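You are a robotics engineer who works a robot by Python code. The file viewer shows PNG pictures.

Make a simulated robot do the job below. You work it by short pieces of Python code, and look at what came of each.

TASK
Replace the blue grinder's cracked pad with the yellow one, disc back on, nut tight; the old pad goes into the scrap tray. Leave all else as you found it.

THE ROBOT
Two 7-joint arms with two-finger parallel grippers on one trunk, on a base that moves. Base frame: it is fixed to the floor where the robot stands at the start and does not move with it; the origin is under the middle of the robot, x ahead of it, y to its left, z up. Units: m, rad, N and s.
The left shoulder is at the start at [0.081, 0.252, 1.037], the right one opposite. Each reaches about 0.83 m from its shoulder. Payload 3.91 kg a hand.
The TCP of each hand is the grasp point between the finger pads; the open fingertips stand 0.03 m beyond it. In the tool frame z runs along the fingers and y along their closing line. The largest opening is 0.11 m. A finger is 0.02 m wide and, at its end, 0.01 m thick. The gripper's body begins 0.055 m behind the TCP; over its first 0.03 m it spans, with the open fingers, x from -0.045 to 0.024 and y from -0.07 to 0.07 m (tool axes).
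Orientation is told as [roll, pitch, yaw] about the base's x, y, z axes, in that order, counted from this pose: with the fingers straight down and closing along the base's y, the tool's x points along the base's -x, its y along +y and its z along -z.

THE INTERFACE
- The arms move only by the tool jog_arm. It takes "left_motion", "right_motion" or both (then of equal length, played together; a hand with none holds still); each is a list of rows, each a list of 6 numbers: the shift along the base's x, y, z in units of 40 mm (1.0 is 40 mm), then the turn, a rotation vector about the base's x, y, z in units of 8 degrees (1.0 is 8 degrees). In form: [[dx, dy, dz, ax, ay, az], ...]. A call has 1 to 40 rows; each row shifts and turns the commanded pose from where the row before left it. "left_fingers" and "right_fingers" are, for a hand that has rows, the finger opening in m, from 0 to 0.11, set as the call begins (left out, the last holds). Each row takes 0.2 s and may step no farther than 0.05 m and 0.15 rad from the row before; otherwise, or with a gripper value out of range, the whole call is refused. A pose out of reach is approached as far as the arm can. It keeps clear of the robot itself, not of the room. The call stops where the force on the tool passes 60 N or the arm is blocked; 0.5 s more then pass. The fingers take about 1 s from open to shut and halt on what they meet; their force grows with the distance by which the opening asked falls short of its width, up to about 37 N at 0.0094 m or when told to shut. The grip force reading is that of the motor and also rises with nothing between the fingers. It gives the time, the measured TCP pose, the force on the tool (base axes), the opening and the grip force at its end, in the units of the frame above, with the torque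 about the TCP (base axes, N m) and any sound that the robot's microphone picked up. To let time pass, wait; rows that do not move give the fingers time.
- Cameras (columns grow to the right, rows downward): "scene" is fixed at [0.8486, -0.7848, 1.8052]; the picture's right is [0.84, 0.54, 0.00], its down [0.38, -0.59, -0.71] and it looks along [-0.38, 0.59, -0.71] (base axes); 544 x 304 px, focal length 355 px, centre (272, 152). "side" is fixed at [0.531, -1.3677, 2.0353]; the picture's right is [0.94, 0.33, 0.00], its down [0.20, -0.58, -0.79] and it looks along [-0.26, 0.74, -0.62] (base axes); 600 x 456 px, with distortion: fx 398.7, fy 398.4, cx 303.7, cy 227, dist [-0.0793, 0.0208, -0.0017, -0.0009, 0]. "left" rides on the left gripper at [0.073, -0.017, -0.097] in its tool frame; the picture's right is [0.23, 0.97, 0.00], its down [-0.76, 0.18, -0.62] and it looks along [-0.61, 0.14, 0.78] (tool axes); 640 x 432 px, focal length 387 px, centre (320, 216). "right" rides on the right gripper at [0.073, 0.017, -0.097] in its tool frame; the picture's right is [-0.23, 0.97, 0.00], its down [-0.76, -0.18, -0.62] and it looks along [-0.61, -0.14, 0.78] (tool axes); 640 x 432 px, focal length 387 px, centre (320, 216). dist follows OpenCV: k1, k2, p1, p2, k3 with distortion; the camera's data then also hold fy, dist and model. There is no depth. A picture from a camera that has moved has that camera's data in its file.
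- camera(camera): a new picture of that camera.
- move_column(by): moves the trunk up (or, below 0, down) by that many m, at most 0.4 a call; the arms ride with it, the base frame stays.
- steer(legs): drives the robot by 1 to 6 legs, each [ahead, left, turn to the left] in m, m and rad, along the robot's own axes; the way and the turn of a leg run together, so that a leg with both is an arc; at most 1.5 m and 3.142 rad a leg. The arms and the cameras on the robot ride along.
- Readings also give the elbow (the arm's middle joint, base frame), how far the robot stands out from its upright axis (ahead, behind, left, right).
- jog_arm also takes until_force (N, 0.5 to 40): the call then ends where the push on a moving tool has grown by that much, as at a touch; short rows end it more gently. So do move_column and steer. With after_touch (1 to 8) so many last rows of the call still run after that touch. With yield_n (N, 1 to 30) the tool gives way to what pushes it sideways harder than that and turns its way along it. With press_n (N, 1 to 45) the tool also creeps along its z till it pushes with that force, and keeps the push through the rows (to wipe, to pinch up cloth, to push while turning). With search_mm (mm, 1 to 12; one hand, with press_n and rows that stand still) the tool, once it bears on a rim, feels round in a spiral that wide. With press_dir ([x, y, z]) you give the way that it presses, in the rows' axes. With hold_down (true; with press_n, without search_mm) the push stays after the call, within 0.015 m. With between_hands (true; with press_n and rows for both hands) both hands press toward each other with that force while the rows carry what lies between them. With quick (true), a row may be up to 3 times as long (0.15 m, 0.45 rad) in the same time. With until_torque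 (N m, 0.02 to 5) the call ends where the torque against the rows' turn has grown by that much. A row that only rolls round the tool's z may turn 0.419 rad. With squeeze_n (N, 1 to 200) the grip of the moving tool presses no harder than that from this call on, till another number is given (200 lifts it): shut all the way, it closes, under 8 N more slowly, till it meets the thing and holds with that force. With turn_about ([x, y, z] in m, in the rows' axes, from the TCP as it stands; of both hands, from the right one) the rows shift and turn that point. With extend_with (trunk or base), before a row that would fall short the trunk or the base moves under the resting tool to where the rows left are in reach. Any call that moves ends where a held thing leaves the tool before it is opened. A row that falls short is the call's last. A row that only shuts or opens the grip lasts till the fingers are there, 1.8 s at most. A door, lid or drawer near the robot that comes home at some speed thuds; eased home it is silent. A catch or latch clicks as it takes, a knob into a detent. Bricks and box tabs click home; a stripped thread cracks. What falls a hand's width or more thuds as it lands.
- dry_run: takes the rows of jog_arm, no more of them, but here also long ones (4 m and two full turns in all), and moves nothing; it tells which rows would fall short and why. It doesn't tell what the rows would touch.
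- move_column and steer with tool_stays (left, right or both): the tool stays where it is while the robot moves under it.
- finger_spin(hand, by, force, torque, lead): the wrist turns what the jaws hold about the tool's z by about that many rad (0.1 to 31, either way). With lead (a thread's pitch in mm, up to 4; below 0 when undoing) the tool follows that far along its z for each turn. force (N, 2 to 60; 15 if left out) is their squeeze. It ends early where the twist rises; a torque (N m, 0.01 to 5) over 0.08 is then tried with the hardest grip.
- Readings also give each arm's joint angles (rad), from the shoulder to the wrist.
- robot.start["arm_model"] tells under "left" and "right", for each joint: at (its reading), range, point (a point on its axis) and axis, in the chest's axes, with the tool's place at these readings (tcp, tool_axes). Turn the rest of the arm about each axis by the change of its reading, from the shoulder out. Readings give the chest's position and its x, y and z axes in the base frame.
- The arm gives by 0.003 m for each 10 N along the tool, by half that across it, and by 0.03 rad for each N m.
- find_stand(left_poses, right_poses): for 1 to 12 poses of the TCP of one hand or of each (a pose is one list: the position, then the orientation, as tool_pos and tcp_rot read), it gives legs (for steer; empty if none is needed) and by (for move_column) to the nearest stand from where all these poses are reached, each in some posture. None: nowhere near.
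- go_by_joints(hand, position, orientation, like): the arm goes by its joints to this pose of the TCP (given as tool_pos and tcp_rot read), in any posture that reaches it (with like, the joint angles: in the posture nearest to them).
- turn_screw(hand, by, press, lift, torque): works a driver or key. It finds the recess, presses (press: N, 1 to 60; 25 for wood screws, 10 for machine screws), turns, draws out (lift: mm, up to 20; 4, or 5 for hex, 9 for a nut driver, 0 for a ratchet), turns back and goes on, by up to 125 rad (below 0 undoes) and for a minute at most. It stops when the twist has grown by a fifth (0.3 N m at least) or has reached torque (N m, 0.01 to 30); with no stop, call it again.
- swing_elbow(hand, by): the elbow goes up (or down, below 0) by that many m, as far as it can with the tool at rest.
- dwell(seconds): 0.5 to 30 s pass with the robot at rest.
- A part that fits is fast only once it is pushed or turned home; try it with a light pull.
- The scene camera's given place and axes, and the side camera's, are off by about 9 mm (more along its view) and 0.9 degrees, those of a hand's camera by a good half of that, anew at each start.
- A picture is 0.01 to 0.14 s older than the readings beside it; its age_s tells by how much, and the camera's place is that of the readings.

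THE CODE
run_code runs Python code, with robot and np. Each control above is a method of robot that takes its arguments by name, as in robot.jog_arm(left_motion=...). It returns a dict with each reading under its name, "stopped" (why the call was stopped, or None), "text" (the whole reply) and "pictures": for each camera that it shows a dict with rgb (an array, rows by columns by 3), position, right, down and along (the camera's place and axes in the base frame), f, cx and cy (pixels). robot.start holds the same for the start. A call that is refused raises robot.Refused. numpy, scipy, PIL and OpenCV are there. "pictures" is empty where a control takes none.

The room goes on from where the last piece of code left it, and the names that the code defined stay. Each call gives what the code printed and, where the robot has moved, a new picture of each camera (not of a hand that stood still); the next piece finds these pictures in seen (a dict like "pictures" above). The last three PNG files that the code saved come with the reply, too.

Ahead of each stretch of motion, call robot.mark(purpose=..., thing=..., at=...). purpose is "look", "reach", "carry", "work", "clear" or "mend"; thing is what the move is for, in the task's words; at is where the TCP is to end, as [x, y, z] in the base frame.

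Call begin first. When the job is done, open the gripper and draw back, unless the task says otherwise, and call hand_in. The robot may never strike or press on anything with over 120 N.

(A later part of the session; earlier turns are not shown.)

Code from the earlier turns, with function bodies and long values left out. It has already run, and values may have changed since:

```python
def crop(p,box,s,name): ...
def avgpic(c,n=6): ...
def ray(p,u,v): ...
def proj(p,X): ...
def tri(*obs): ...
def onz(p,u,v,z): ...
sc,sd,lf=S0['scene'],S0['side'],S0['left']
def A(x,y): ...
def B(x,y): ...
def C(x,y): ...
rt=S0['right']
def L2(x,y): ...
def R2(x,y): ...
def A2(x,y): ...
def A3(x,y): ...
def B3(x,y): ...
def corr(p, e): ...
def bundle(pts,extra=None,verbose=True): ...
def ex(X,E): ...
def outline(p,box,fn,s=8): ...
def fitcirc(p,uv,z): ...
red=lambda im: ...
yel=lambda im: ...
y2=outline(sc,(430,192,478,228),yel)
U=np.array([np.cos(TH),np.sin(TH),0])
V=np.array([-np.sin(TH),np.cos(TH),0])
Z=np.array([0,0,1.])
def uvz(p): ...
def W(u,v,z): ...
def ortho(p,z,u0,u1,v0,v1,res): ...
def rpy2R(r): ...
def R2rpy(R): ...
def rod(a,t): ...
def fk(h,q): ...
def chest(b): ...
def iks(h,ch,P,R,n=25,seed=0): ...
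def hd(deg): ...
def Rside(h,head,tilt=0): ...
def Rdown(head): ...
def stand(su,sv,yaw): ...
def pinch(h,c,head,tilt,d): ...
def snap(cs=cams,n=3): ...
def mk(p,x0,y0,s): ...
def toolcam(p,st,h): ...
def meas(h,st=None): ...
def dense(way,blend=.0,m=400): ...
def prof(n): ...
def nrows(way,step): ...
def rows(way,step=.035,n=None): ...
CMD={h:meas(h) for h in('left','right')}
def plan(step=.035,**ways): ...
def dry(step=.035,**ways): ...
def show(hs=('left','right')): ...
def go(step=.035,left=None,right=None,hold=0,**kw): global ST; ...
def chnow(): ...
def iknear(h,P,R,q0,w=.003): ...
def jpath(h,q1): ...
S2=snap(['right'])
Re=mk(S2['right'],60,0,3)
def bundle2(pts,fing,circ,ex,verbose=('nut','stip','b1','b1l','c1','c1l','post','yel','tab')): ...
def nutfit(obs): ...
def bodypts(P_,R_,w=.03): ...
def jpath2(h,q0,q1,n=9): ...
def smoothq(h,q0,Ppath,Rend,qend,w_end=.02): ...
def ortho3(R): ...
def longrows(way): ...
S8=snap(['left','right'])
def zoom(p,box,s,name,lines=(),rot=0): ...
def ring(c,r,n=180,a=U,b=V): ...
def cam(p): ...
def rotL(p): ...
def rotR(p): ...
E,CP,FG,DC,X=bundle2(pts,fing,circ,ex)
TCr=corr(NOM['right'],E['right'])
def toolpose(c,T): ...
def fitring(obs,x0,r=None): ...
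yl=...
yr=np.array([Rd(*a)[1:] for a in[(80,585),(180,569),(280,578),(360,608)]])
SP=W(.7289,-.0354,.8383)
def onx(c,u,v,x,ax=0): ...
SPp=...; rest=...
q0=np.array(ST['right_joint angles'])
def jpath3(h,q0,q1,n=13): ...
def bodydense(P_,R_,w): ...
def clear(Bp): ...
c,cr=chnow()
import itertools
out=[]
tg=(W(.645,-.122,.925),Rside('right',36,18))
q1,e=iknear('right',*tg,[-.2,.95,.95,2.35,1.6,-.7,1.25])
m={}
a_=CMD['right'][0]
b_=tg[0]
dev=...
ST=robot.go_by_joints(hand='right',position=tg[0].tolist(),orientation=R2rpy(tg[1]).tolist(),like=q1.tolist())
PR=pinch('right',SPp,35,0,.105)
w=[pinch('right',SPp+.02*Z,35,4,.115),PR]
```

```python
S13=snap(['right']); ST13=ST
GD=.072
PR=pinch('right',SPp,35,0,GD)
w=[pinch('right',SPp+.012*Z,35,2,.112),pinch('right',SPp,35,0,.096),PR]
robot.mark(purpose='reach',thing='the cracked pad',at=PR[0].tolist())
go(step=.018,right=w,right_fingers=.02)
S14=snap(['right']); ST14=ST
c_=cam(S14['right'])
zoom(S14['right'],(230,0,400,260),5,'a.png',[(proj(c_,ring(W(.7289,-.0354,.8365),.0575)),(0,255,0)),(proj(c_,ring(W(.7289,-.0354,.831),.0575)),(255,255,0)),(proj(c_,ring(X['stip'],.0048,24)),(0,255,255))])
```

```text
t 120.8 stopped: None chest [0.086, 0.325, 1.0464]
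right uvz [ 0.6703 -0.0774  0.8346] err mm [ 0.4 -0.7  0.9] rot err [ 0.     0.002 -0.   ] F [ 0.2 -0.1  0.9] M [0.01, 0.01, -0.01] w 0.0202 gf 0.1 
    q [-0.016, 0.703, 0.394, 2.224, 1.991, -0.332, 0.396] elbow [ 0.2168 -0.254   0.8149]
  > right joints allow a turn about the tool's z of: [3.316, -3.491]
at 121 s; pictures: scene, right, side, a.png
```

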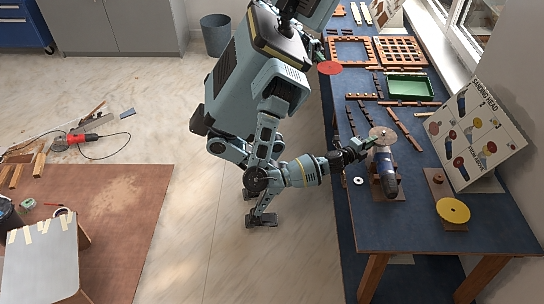

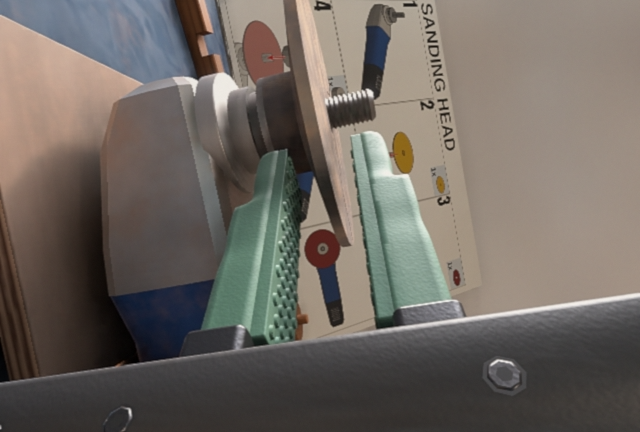

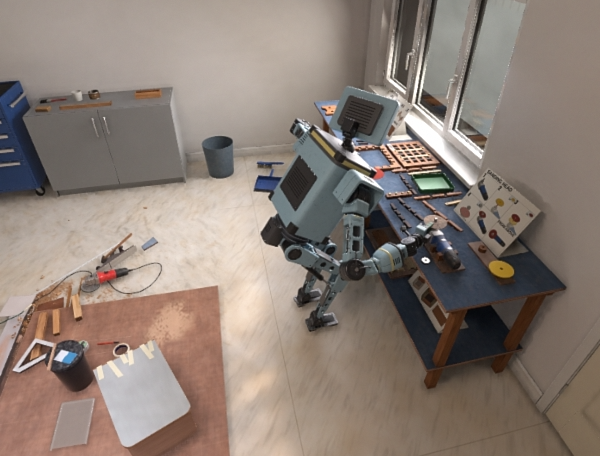

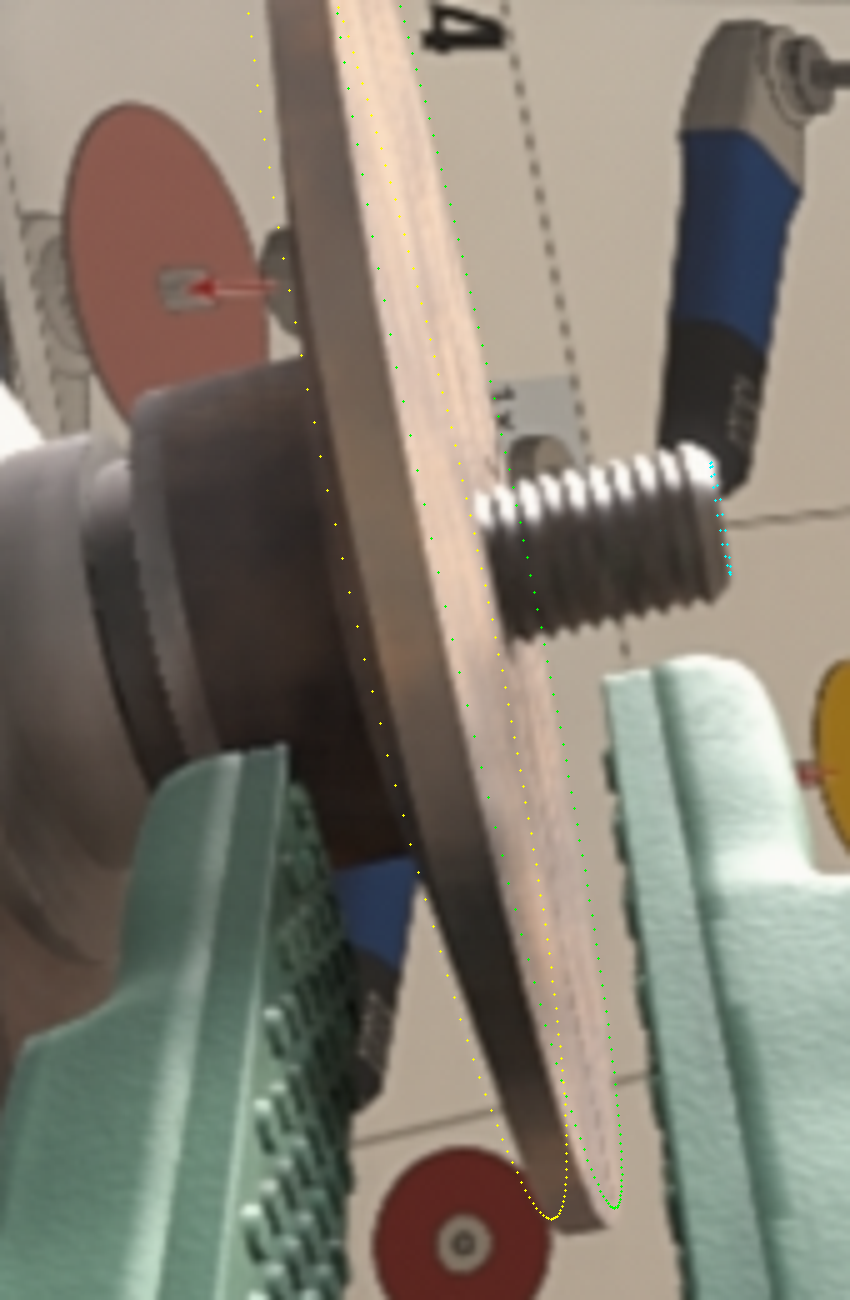

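```python
ST=robot.jog_arm(right_motion=[[0]*6]*3,right_fingers=0); show(('right',))
S15=snap(['right']); ST15=ST; PAD0=CMD['right']
zoom(S15['right'],(230,0,400,260),5,'a.png')
```

```text
t 122.0 stopped: None chest [0.086, 0.325, 1.0464]
right uvz [ 0.6702 -0.0775  0.8343] err mm [ 0.3 -0.8  0.6] rot err [-0.002  0.003 -0.   ] F [-0.7 -0.   0.6] M [-0.04, 0.03, 0.02] w 0.0061 gf 37.3 
    q [-0.017, 0.705, 0.394, 2.224, 1.991, -0.33, 0.4] elbow [ 0.2131 -0.2576  0.8191]
  > left_mean force: [0.0, 0.03, -0.21]
  > right_mean force: [0.14, 0.01, -0.06]
  > right joints allow a turn about the tool's z of: [3.316, -3.491]
at 122 s; pictures: scene, right, side, a.png
```

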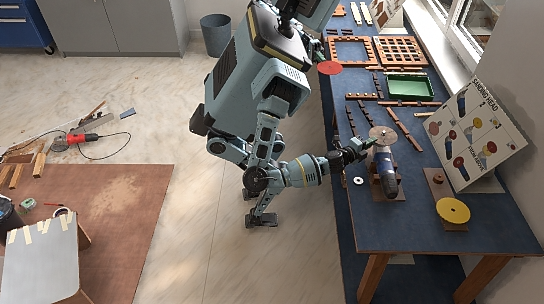

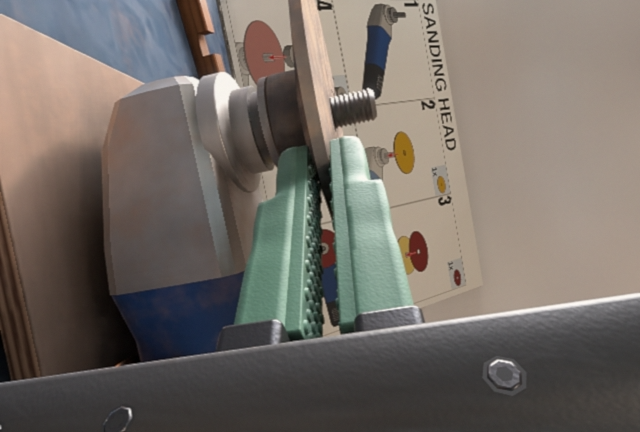

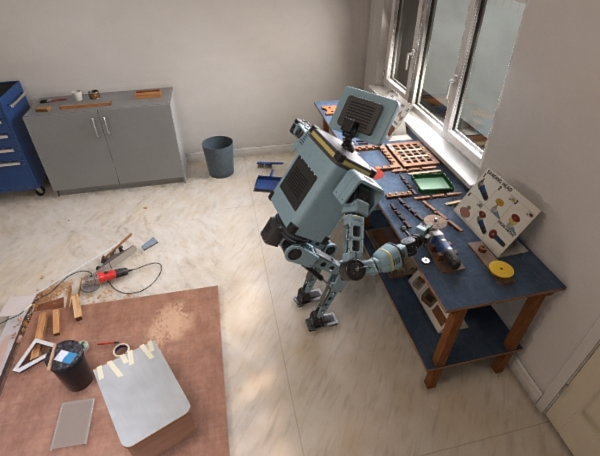

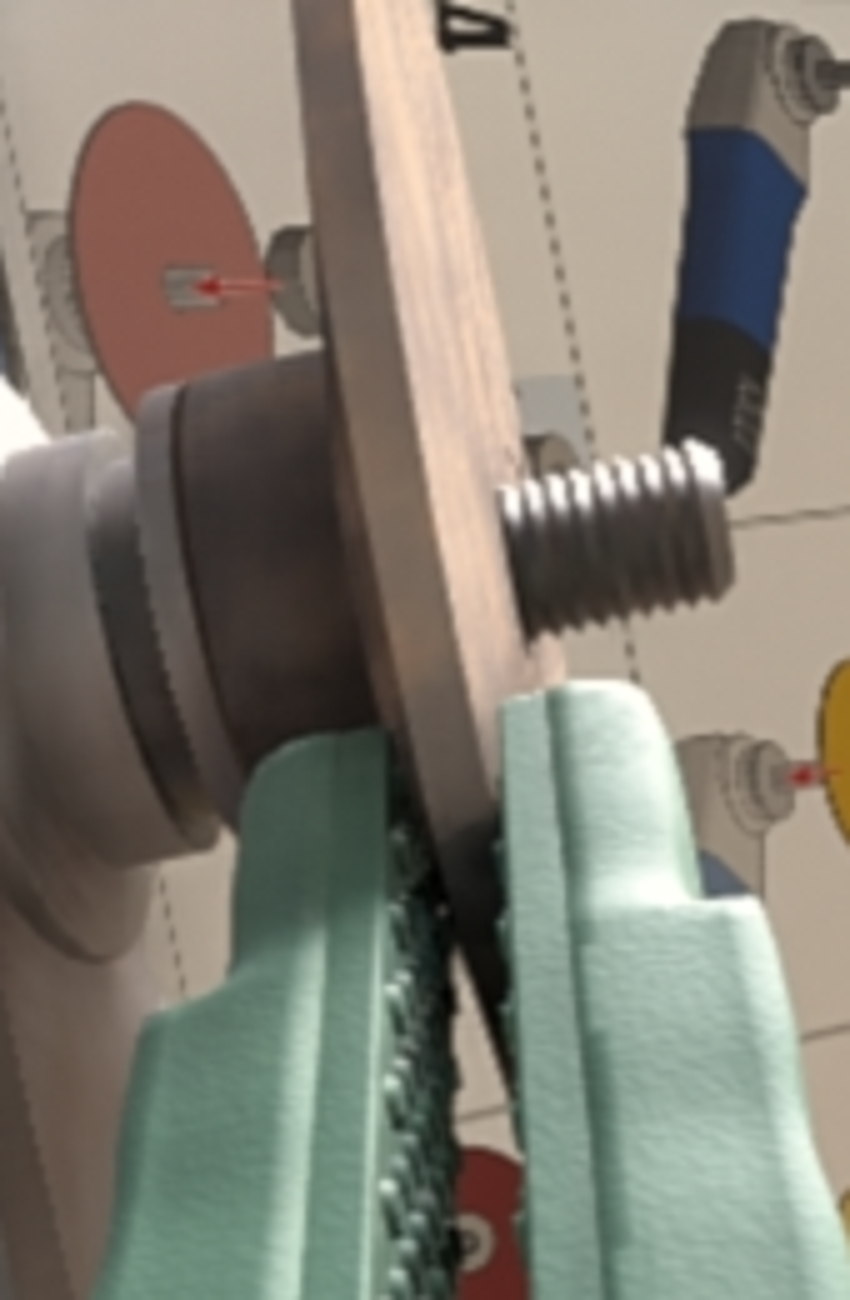

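```python
P0,R_=CMD['right']
robot.mark(purpose='carry',thing='the cracked pad',at=(P0+.049*Z).tolist())
go(step=.005,right=[(P0+.049*Z,R_)],until_force=8)
S16=snap(['right','scene','left']); ST16=ST; PAD1=CMD['right']
zoom(S16['right'],(160,0,400,220),5,'a.png')
```

```text
t 125.2 stopped: None chest [0.0853, 0.3258, 1.0473]
right uvz [ 0.6695 -0.076   0.8838] err mm [-0.4  0.7  1.1] rot err [-0.003  0.001 -0.   ] F [-0.7 -0.5 -1.4] M [-0.05, 0.03, 0.01] w 0.006 gf 37.2 
    q [-0.134, 0.901, 0.494, 2.32, 1.979, -0.173, 0.586] elbow [ 0.2287 -0.2988  0.8734]
  > right joints allow a turn about the tool's z of: [3.142, -3.84]
at 125 s; pictures: scene, right, side, a.png
```

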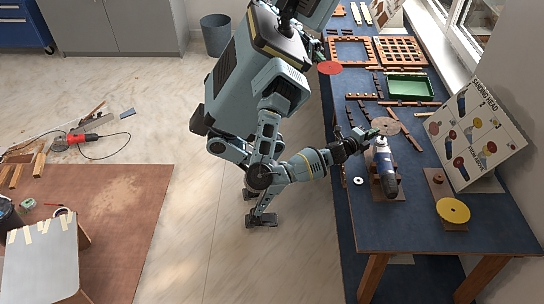

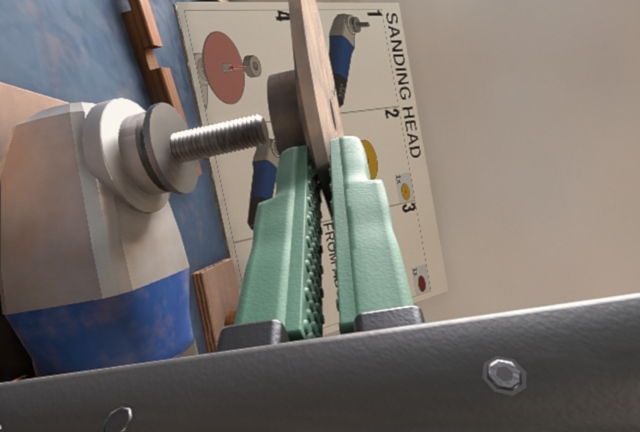

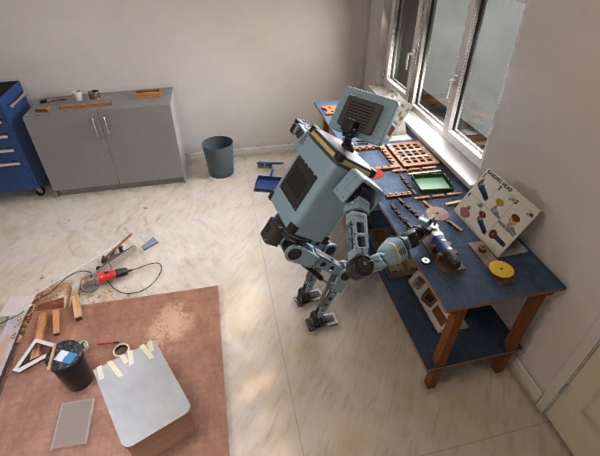

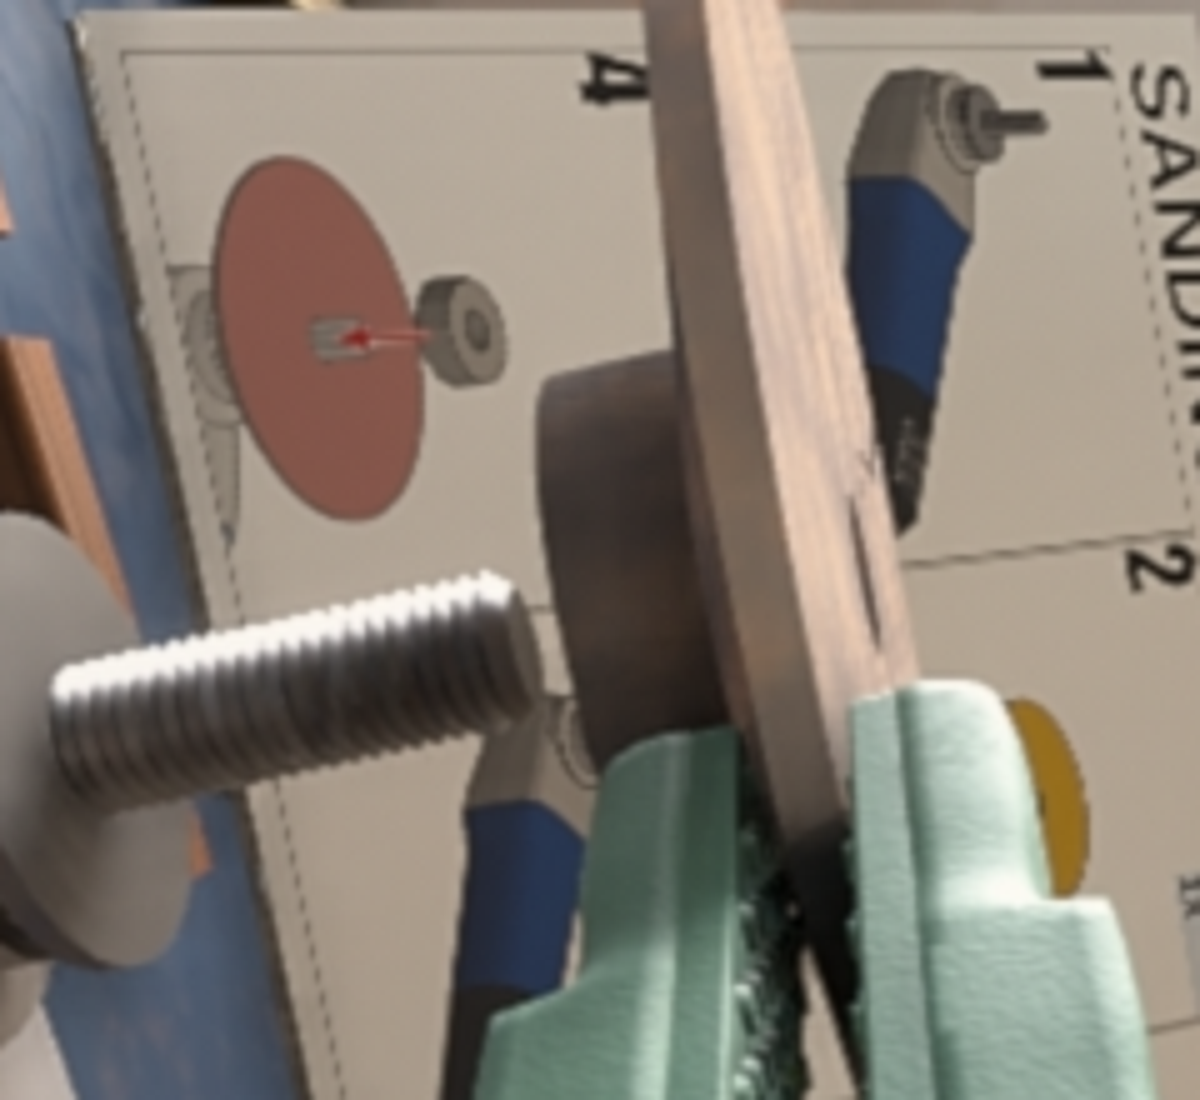

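```python
w=[pinch('right',W(.745,.10,.905),36,3,GD),pinch('right',W(.87,.32,.89),36,22,GD),pinch('right',W(.972,.45,.81),35,38,GD)]
TRp=pinch('right',W(.975,.452,.761),35,38,GD)
t=robot.dry_run(**plan(.035,right=w+[TRp]))['text']; print(t)
L,Pd,Rdd=dense([CMD['right']]+w); m={}
for i in range(0,400,8):
    for k,v in clear(bodydense(Pd[i],Rdd[i].as_matrix(),.006)).items(): m[k]=min(m.get(k,9),round(float(v),3))
print(m)
if t.startswith('every'):
    robot.mark(purpose='carry',thing='the cracked pad',at=TRp[0].tolist())
    go(step=.035,right=w)
    S17=snap(['right','scene']); ST17=ST
    zoom(S17['scene'],(340,45,460,135),9,'a.png')
```

```text
every row is in reach
{'pad': 0.009, 'spindle': 0.027, 'grinder': 0.027, 'bench': 0.078}
t 129.9 stopped: None chest [0.0853, 0.3259, 1.047]
right uvz [0.9256 0.4177 0.8541] err mm [ 0.1  0.3 -0.2] rot err [-0.001 -0.003 -0.001] F [-0.7 -0.  -0.6] M [-0.07, 0.01, 0.02] w 0.006 gf 36.5 
    q [1.688, -0.304, -0.52, 0.759, 0.216, -0.937, 1.721] elbow [0.573  0.1346 0.9169]
  > right joints allow a turn about the tool's z of: [0.175, -5.236]
at 130 s; pictures: scene, right, side, a.png
```

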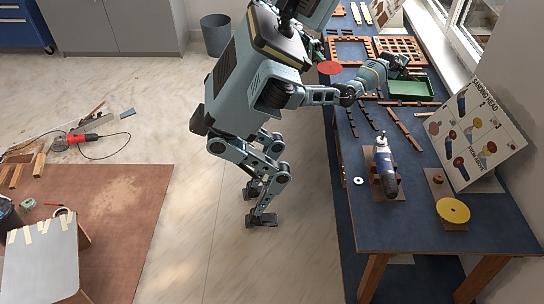

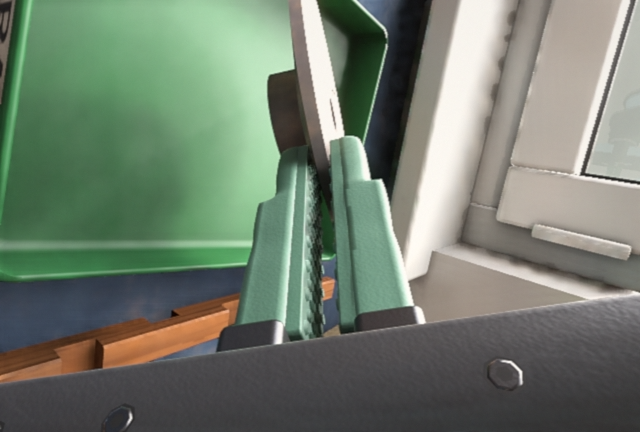

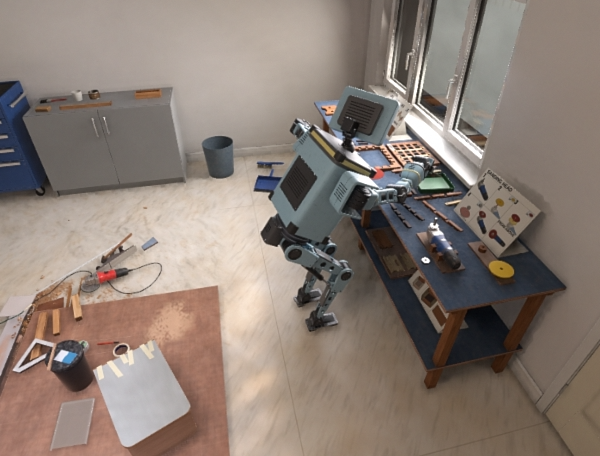

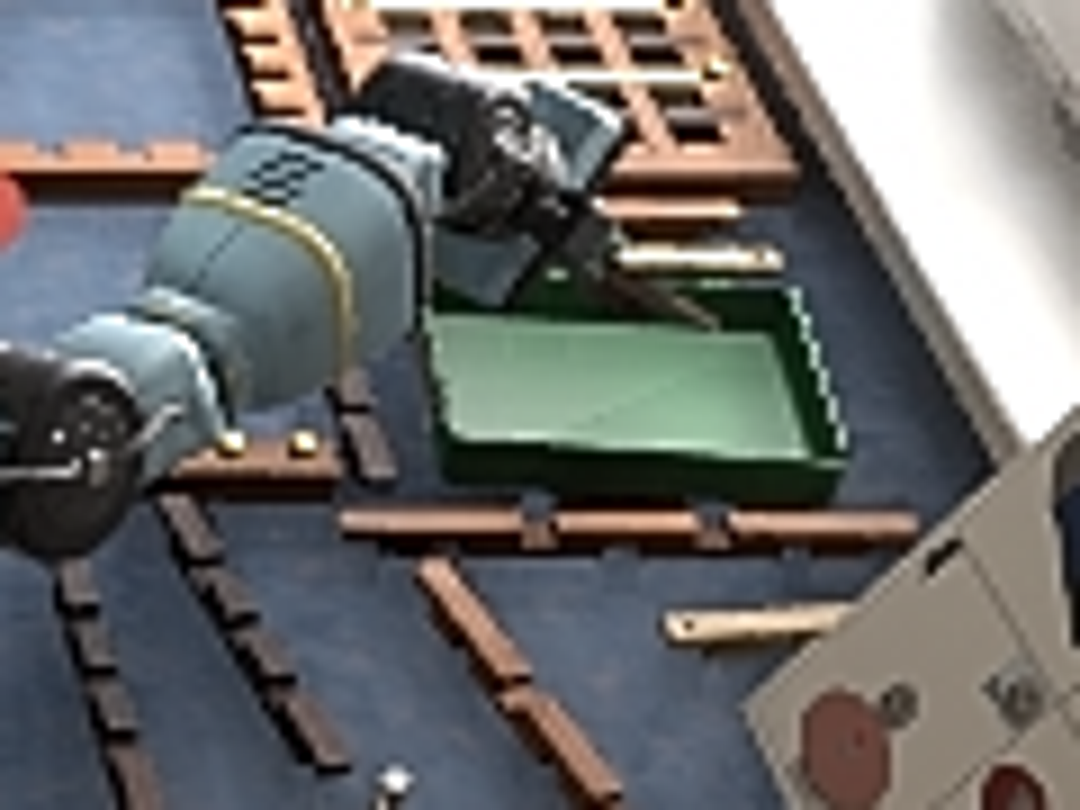

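```python
c_=cam(S17['right']); print(proj(c_,[X['tray2'],X['tray3'],X['tray4']]).round(0))
go(step=.015,right=[(TRp[0]+.007*Z,TRp[1])])
ST=robot.jog_arm(right_motion=[[0,0,-.04,0,0,0]]*7,until_force=2.5); show(('right',)); CMD['right']=(meas('right')[0],TRp[1])
```

```text
[[394.  26.]
 [338. 244.]
 [-10. 280.]]
t 131.2 stopped: None chest [0.0853, 0.3259, 1.0471]
right uvz [0.9302 0.42   0.8131] err mm [1.7 0.5 0.8] rot err [ 0.001 -0.001  0.001] F [-0.4 -0.3  0.1] M [-0.06, 0.01, 0.01] w 0.006 gf 36.9 
    q [1.672, -0.323, -0.517, 0.642, 0.206, -0.813, 1.707] elbow [0.564  0.1409 0.9141]
  > right joints allow a turn about the tool's z of: [0.0, -5.236]
t 132.9 stopped: None chest [0.0853, 0.3259, 1.0471]
right uvz [0.9295 0.4194 0.8027] err mm [ 1.  -0.1 -9.6] rot err [ 0.    -0.003  0.001] F [-0.6 -1.4  0. ] M [0.01, -0.02, -0.01] w 0.006 gf 37.1 
    q [1.656, -0.323, -0.518, 0.634, 0.199, -0.792, 1.707] elbow [0.5654 0.1381 0.9093]
  > right joints allow a turn about the tool's z of: [0.0, -5.236]
at 133 s; pictures: scene, right, side
```

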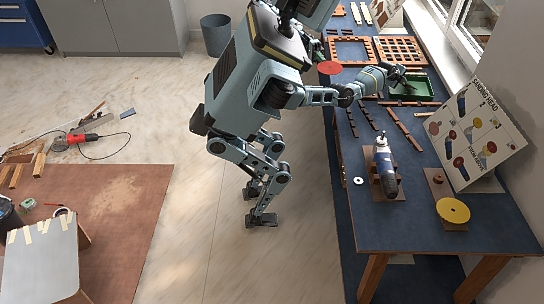

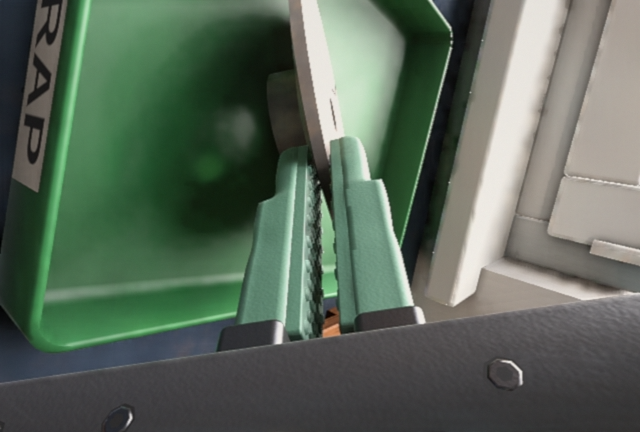

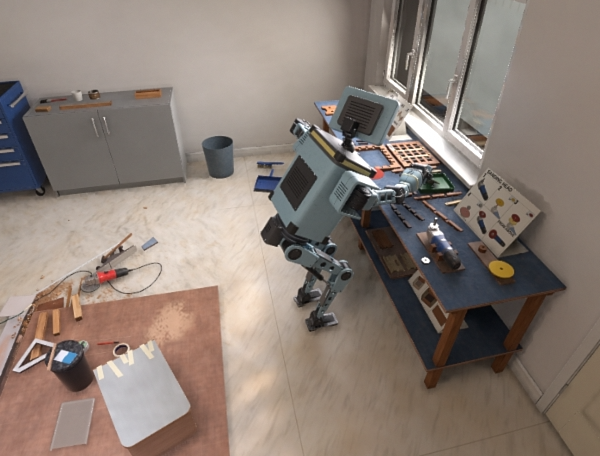

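```python
P0,R_=CMD['right']
tg=(P0-.04*R_[:,2],R_)
robot.mark(purpose='clear',thing='the cracked pad',at=tg[0].tolist())
a=plan(.015,right=[tg]); a['right_motion']=[[0]*6]+a['right_motion']
ST=robot.jog_arm(**a,right_fingers=.036); CMD['right']=tg; show(('right',))
for z in(.775,.79):
    print(uvz(onz(CP[id(S2['right'])],*Re(125,815)[1:],z)),uvz(onz(CP[id(rt)],*R2(765,715)[1:],z)),uvz(onz(CP[id(lf)],*C(85,520)[1:],z)),uvz(onz(CP[id(sc)],*A3(290,680)[1:],z)))
S18=snap(['scene']); zoom(S18['scene'],(340,45,460,135),9,'a.png')
```

```text
t 134.9 stopped: None chest [0.0852, 0.3258, 1.0471]
right uvz [0.901  0.4018 0.8265] err mm [-2.7  0.4 -0.8] rot err [ 0.002 -0.003 -0.003] F [ 0.3 -0.2 -0.5] M [0.01, 0.01, -0.02] w 0.0357 gf 0.1 
    q [1.525, -0.251, -0.532, 0.998, 0.162, -1.011, 1.738] elbow [0.5536 0.1184 0.8688]
  > right joints allow a turn about the tool's z of: [0.524, -5.934]
[ 0.7224 -0.3054  0.775 ] [ 0.7172 -0.296   0.775 ] [ 0.7125 -0.2946  0.775 ] [ 0.7167 -0.2967  0.775 ]
[ 0.7191 -0.286   0.79  ] [ 0.6971 -0.292   0.79  ] [ 0.7013 -0.2789  0.79  ] [ 0.7107 -0.3086  0.79  ]
at 135 s; pictures: scene, right, side, a.png
```

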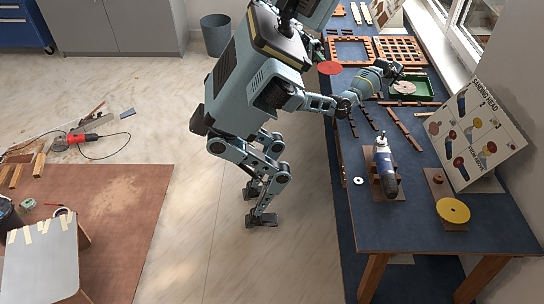

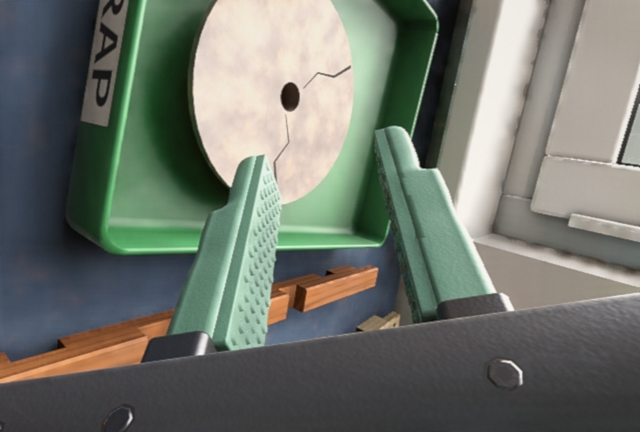

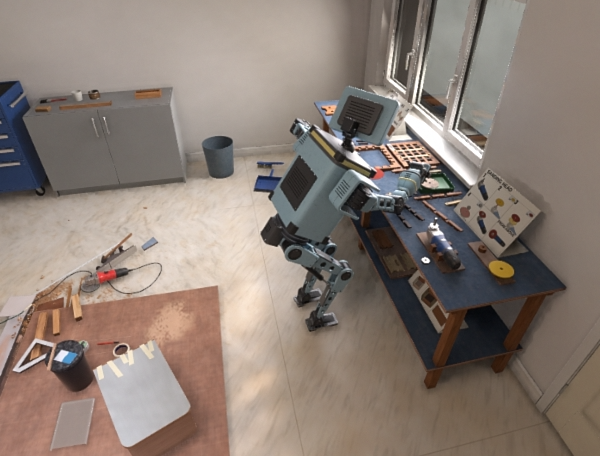

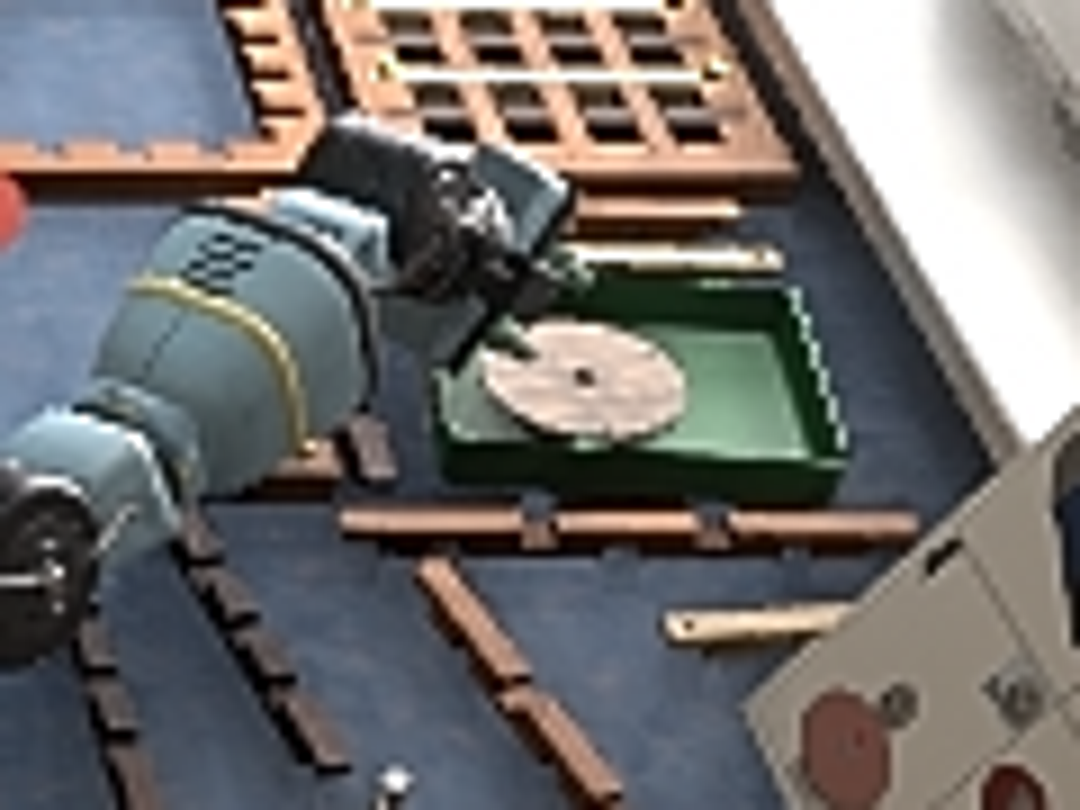

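```python
def clear(Bp):
    q=np.c_[Bp@U,Bp@V,Bp[:,2]]; r=np.linalg.norm((Bp-SP)[:,:2],axis=1)
    def box(lo,hi): return np.linalg.norm(np.maximum(0,np.maximum(np.array(lo)-q,q-np.array(hi))),axis=1).min()
    return dict(spindle=np.hypot(np.maximum(0,r-.007),np.maximum(0,q[:,2]-.857)).min(),grinder=box([.692,-.31,.72],[.766,.005,.807]),blocks=box([.675,-.22,.72],[.783,-.11,.785]),bench=box([.57,-.49,.6],[1.2,1.5,.7205]))
def pathclear(h,w,op):
    L,Pd,Rdd=dense([CMD[h]]+w); m={}
    for i in list(range(0,400,6))+[399]:
        for k,v in clear(bodydense(Pd[i],Rdd[i].as_matrix(),op)).items(): m[k]=min(m.get(k,9),round(float(v),4))
    return m
YH=24; RY=Rside('right',YH,30); YC=W(.932,-.349,.7535)
def ygrasp(YC): return YC-.0575*hd(YH)-.0125*RY[:,2]+.0015*RY[:,1]
G=ygrasp(YC); print(uvz(G))
w=[(W(.875,.29,.905),Rside('right',33,36)),(W(.85,0,.935),Rside('right',28,32)),(W(.842,-.30,.905),RY),(G-.036*RY[:,2]+.012*Z,RY)]
t=robot.dry_run(**plan(.045,right=w+[(G,RY)]))['text']; print(t,pathclear('right',w+[(G,RY)],.02))
if t.startswith('every'):
    robot.mark(purpose='reach',thing='the yellow pad',at=G.tolist())
    go(step=.045,right=w,right_fingers=.018)
    S19=snap(['right','scene']); ST19=ST
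    c_=cam(S19['right'])
    zoom(S19['right'],(180,0,440,260),4,'a.png',[(proj(c_,ring(YC,.0575)),(0,0,255))]); zoom(S19['scene'],(360,140,490,245),8,'b.png')
```

```text
[ 0.8703 -0.3765  0.761 ]
every row is in reach {'spindle': 0.0554, 'grinder': 0.0082, 'blocks': 0.0992, 'bench': 0.0056}
t 139.8 stopped: None chest [0.0852, 0.3258, 1.0477]
right uvz [ 0.8416 -0.3887  0.792 ] err mm [-0.2  0.5  1. ] rot err [ 0.003 -0.003  0.003] F [ 0.3 -0.2  0.1] M [-0.02, 0.05, -0.03] w 0.018 gf 0.2 
    q [1.103, 0.81, 0.538, 0.866, 1.257, -1.293, 0.386] elbow [ 0.4592 -0.2506  0.8584]
  > right joints allow a turn about the tool's z of: [3.316, -3.316]
at 140 s; pictures: scene, right, side, a.png, b.png
```

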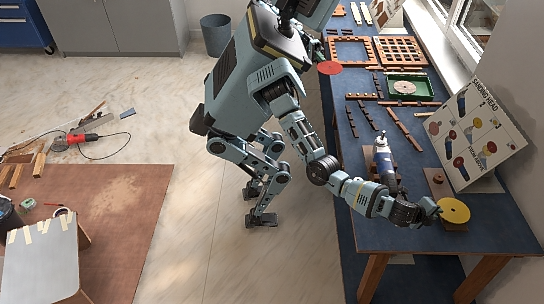

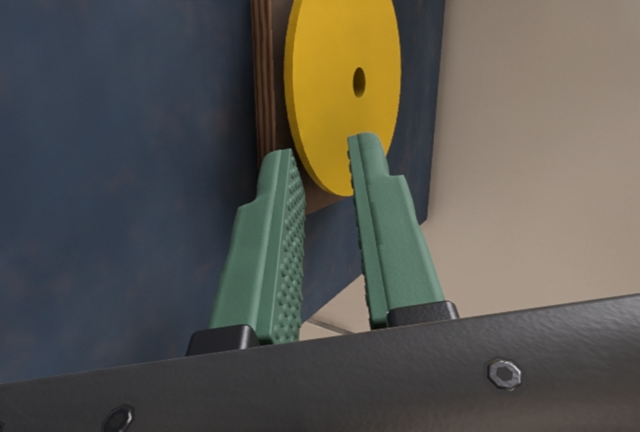

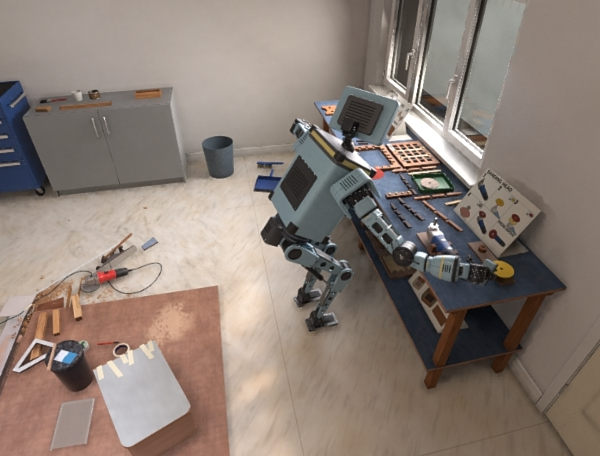

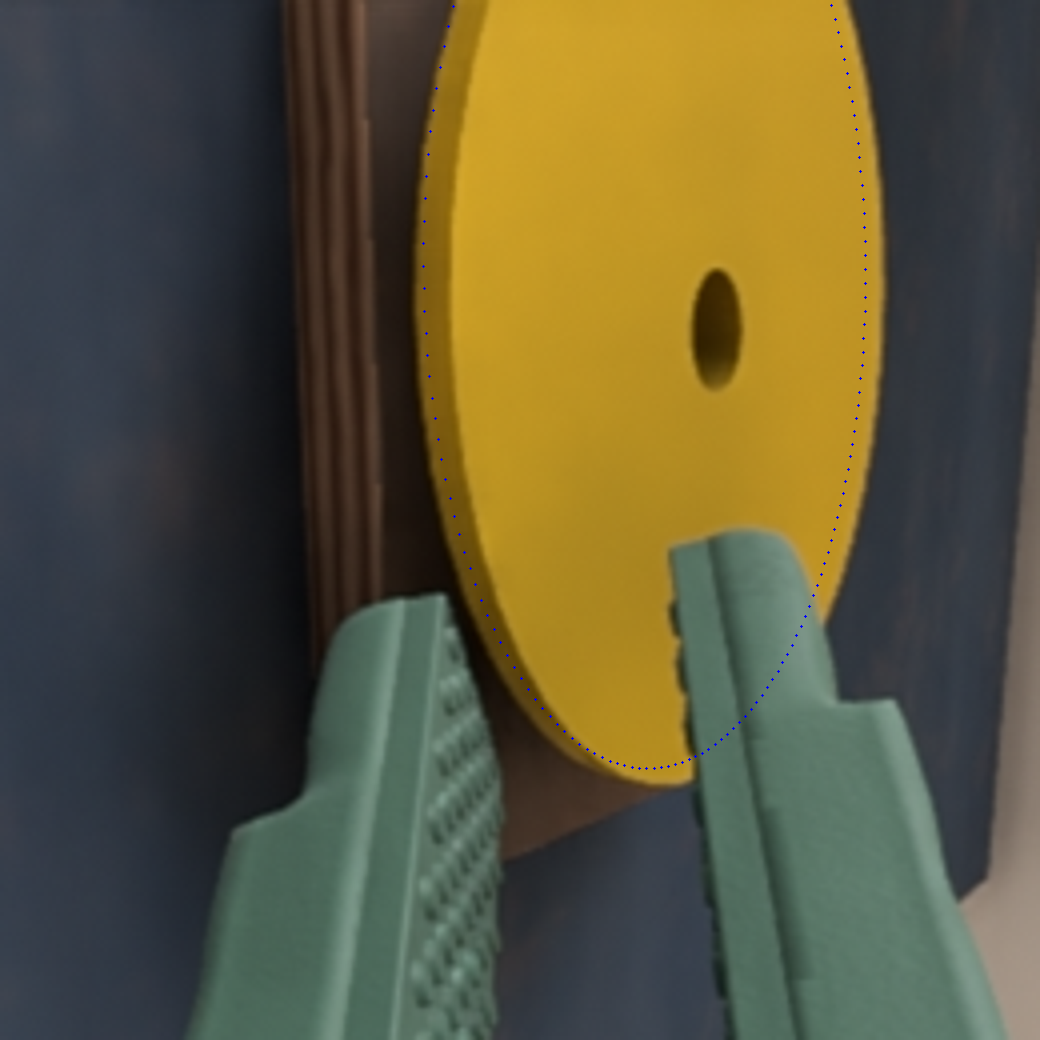

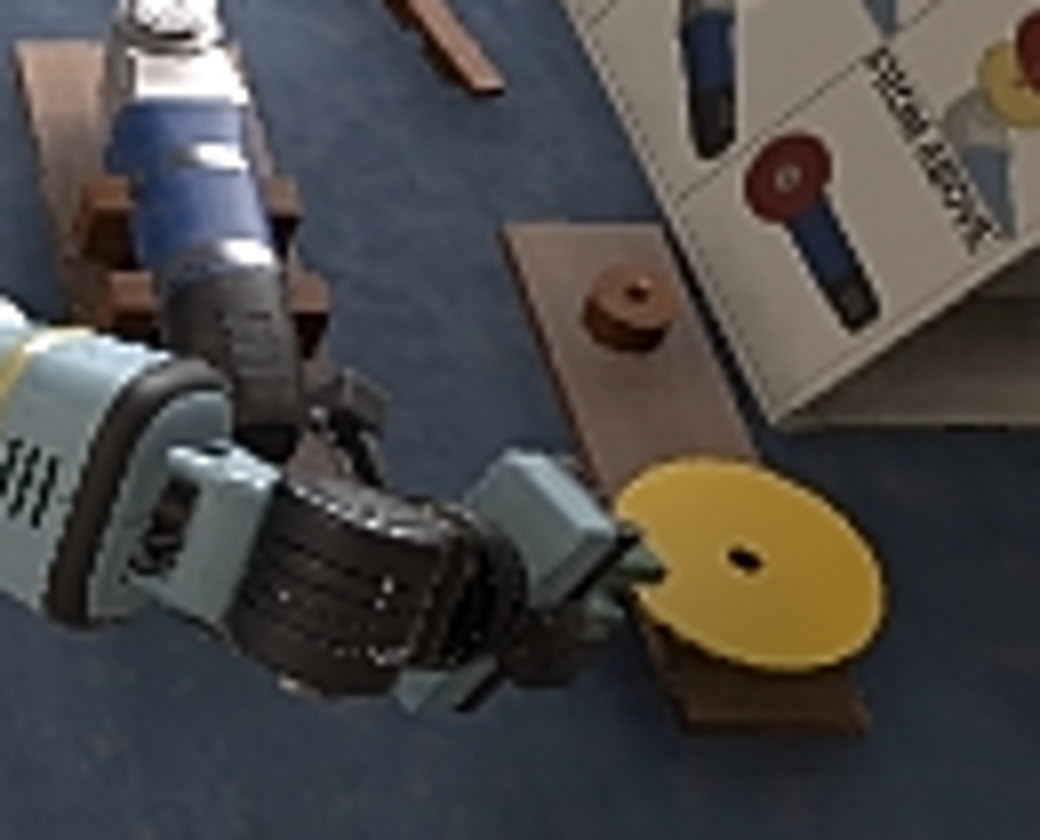

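```python
Rh=mk(S19['right'],180,0,4)
yy=np.array([Rh(*a)[1:] for a in[(489,3),(463,110),(451,260),(458,430),(485,580),(535,695),(600,768),(668,786),(826,620),(866,480),(885,290),(877,130),(850,5)]])
for r_ in(.0575,.058):
    o=fitring([(c_,yy,.0005)],np.r_[YC,.0575],r_); print(o,uvz(onz(c_,*Rh(717,329)[1:],o[0][2])),np.linalg.norm(onz(c_,*Rh(717,268)[1:],o[0][2])-onz(c_,*Rh(716,391)[1:],o[0][2])))
print(fitring([(c_,yy,.0005),(CP[id(sc)],y2[::40],.002),(CP[id(S8['left'])],yl,.002),(CP[id(S2['right'])],yr,.001)],np.r_[YC,.0575]))
for a in((365,5),(382,590)): print(uvz(onz(c_,*Rh(*a)[1:],.7315)))
for a in((280,5),(311,660)): print(uvz(onz(c_,*Rh(*a)[1:],.7205)))
print(uvz(X['c1']),uvz(X['c2']))
```

```text
(array([ 0.9309, -0.3509,  0.7571]), np.float64(0.0575), np.float64(1.031691143560928)) [ 0.9306 -0.3507  0.7571] 0.014560906565183362
(array([ 0.9325, -0.3509,  0.7563]), np.float64(0.0575), np.float64(1.0407262572391835)) [ 0.9321 -0.3507  0.7563] 0.014616771189288
(array([ 0.937 , -0.3501,  0.7538]), np.float64(0.05977640146829514), np.float64(1.6048894105171032))
[ 0.8953 -0.3176  0.7315]
[ 0.8936 -0.3803  0.7315]
[ 0.8942 -0.3166  0.7205]
[ 0.8927 -0.3894  0.7205]
[ 0.8979 -0.1195  0.73  ] [ 0.8885 -0.4166  0.7299]
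at 140 s; pictures: none, as the robot has not moved
```

```python
YC=W(.9315,-.3508,.7565); G=ygrasp(YC)
robot.mark(purpose='reach',thing='the yellow pad',at=G.tolist())
go(step=.006,right=[(G-.02*RY[:,2],RY),(G,RY)],until_force=4)
S20=snap(['right']); ST20=ST; c_=cam(S20['right'])
zoom(S20['right'],(200,0,460,260),4,'a.png',[(proj(c_,ring(YC,.0578)),(0,0,255))])
```

```text
t 142.1 stopped: None chest [0.0852, 0.3258, 1.0476]
right uvz [ 0.8692 -0.3788  0.7631] err mm [-0.6 -0.5 -0.9] rot err [ 0.003 -0.001  0.003] F [-0.6  0.2 -0.3] M [0.05, 0.0, -0.02] w 0.018 gf 0.1 
    q [1.241, 0.785, 0.463, 0.663, 1.227, -1.22, 0.269] elbow [ 0.4901 -0.2379  0.8716]
  > right joints allow a turn about the tool's z of: [2.793, -3.316]
at 142 s; pictures: scene, right, side, a.png
```

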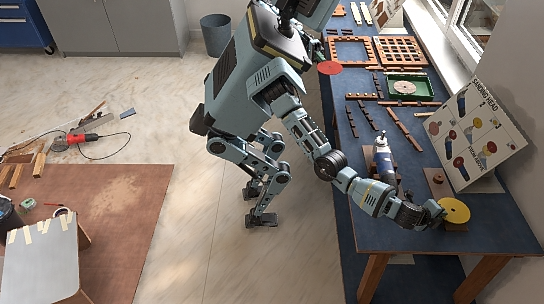

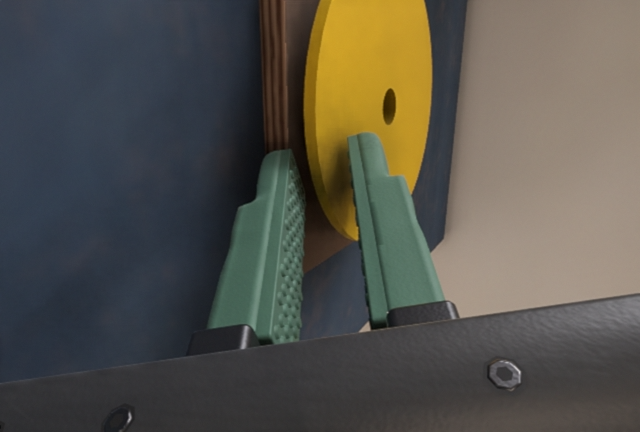

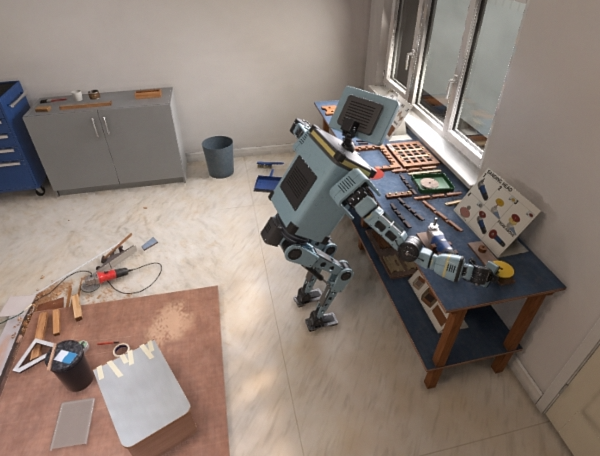

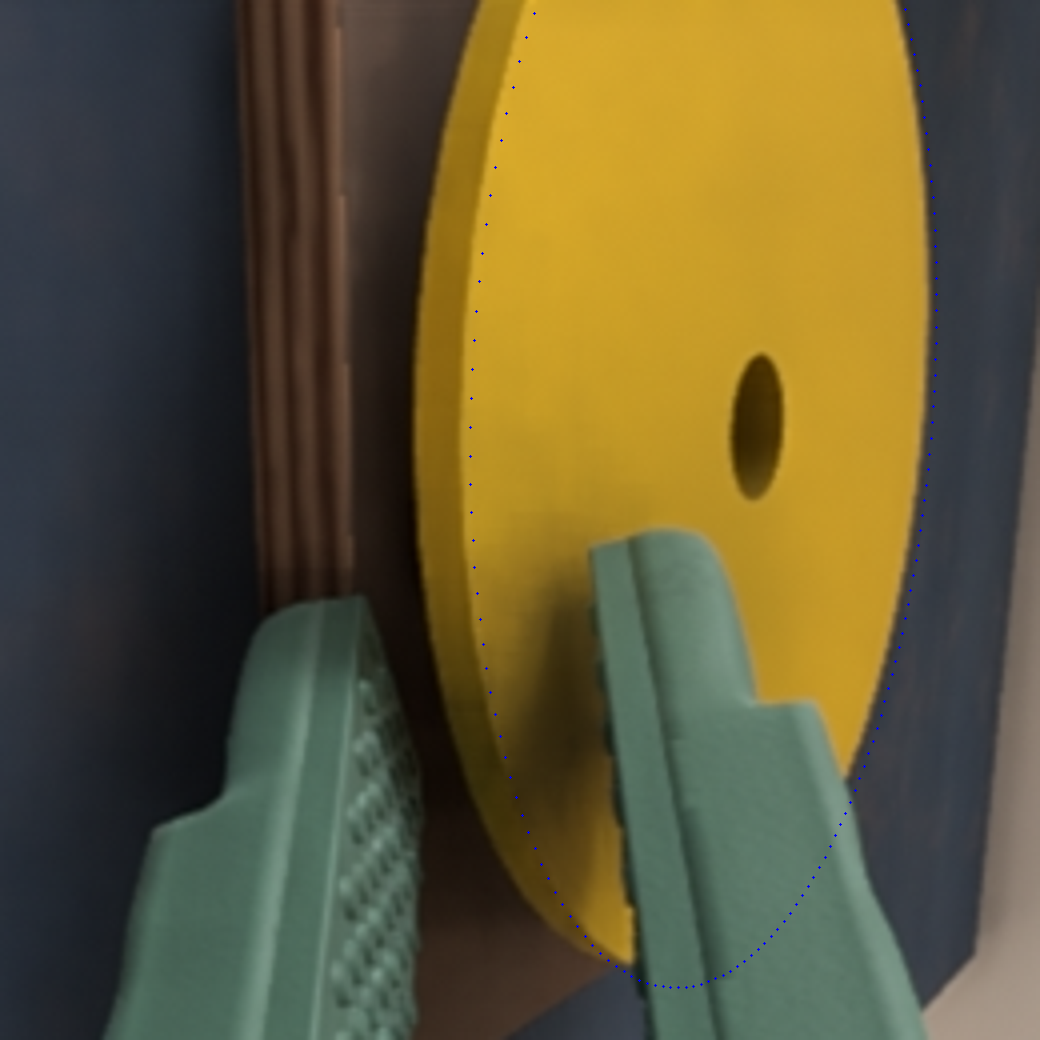

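```python
def arc(deg):
    p=np.radians(deg); k=deg/30
    return G+(-.0785*np.cos(p)+.02*np.sin(p)+.0785-.004*k)*hd(YH)+(.0785*np.sin(p)+.02*np.cos(p)-.02-.0039*k)*Z
w=[(arc(d),RY) for d in(10,20,30)]
robot.mark(purpose='carry',thing='the yellow pad',at=w[-1][0].tolist())
a=plan(.006,right=w); a['right_motion']=[[0]*6]+a['right_motion']
ST=robot.jog_arm(**a,right_fingers=0,squeeze_n=18); CMD['right']=w[-1]; show(('right',))
S21=snap(['right']); ST21=ST
ex_,ez_=np.array([1.,0,0]),np.array([0,0,1.])
zoom(S21['right'],(200,0,460,260),4,'a.png',[(proj(TCr,ring(np.array([0,.0035,.072]),.0578,a=ex_,b=ez_)),(0,0,255))])
```

```text
t 144.9 stopped: None chest [0.0853, 0.3258, 1.0476]
right uvz [ 0.8835 -0.3739  0.7959] err mm [-1.3 -2.4 -0.8] rot err [-0.003  0.001 -0.003] F [ 0.9  0.  -0.2] M [-0.05, 0.01, -0.01] w 0.0057 gf 16.6 
    q [1.297, 0.794, 0.419, 0.703, 1.19, -1.237, 0.353] elbow [ 0.5001 -0.2396  0.8851]
  > right joints allow a turn about the tool's z of: [2.793, -3.316]
at 145 s; pictures: scene, right, side, a.png
```

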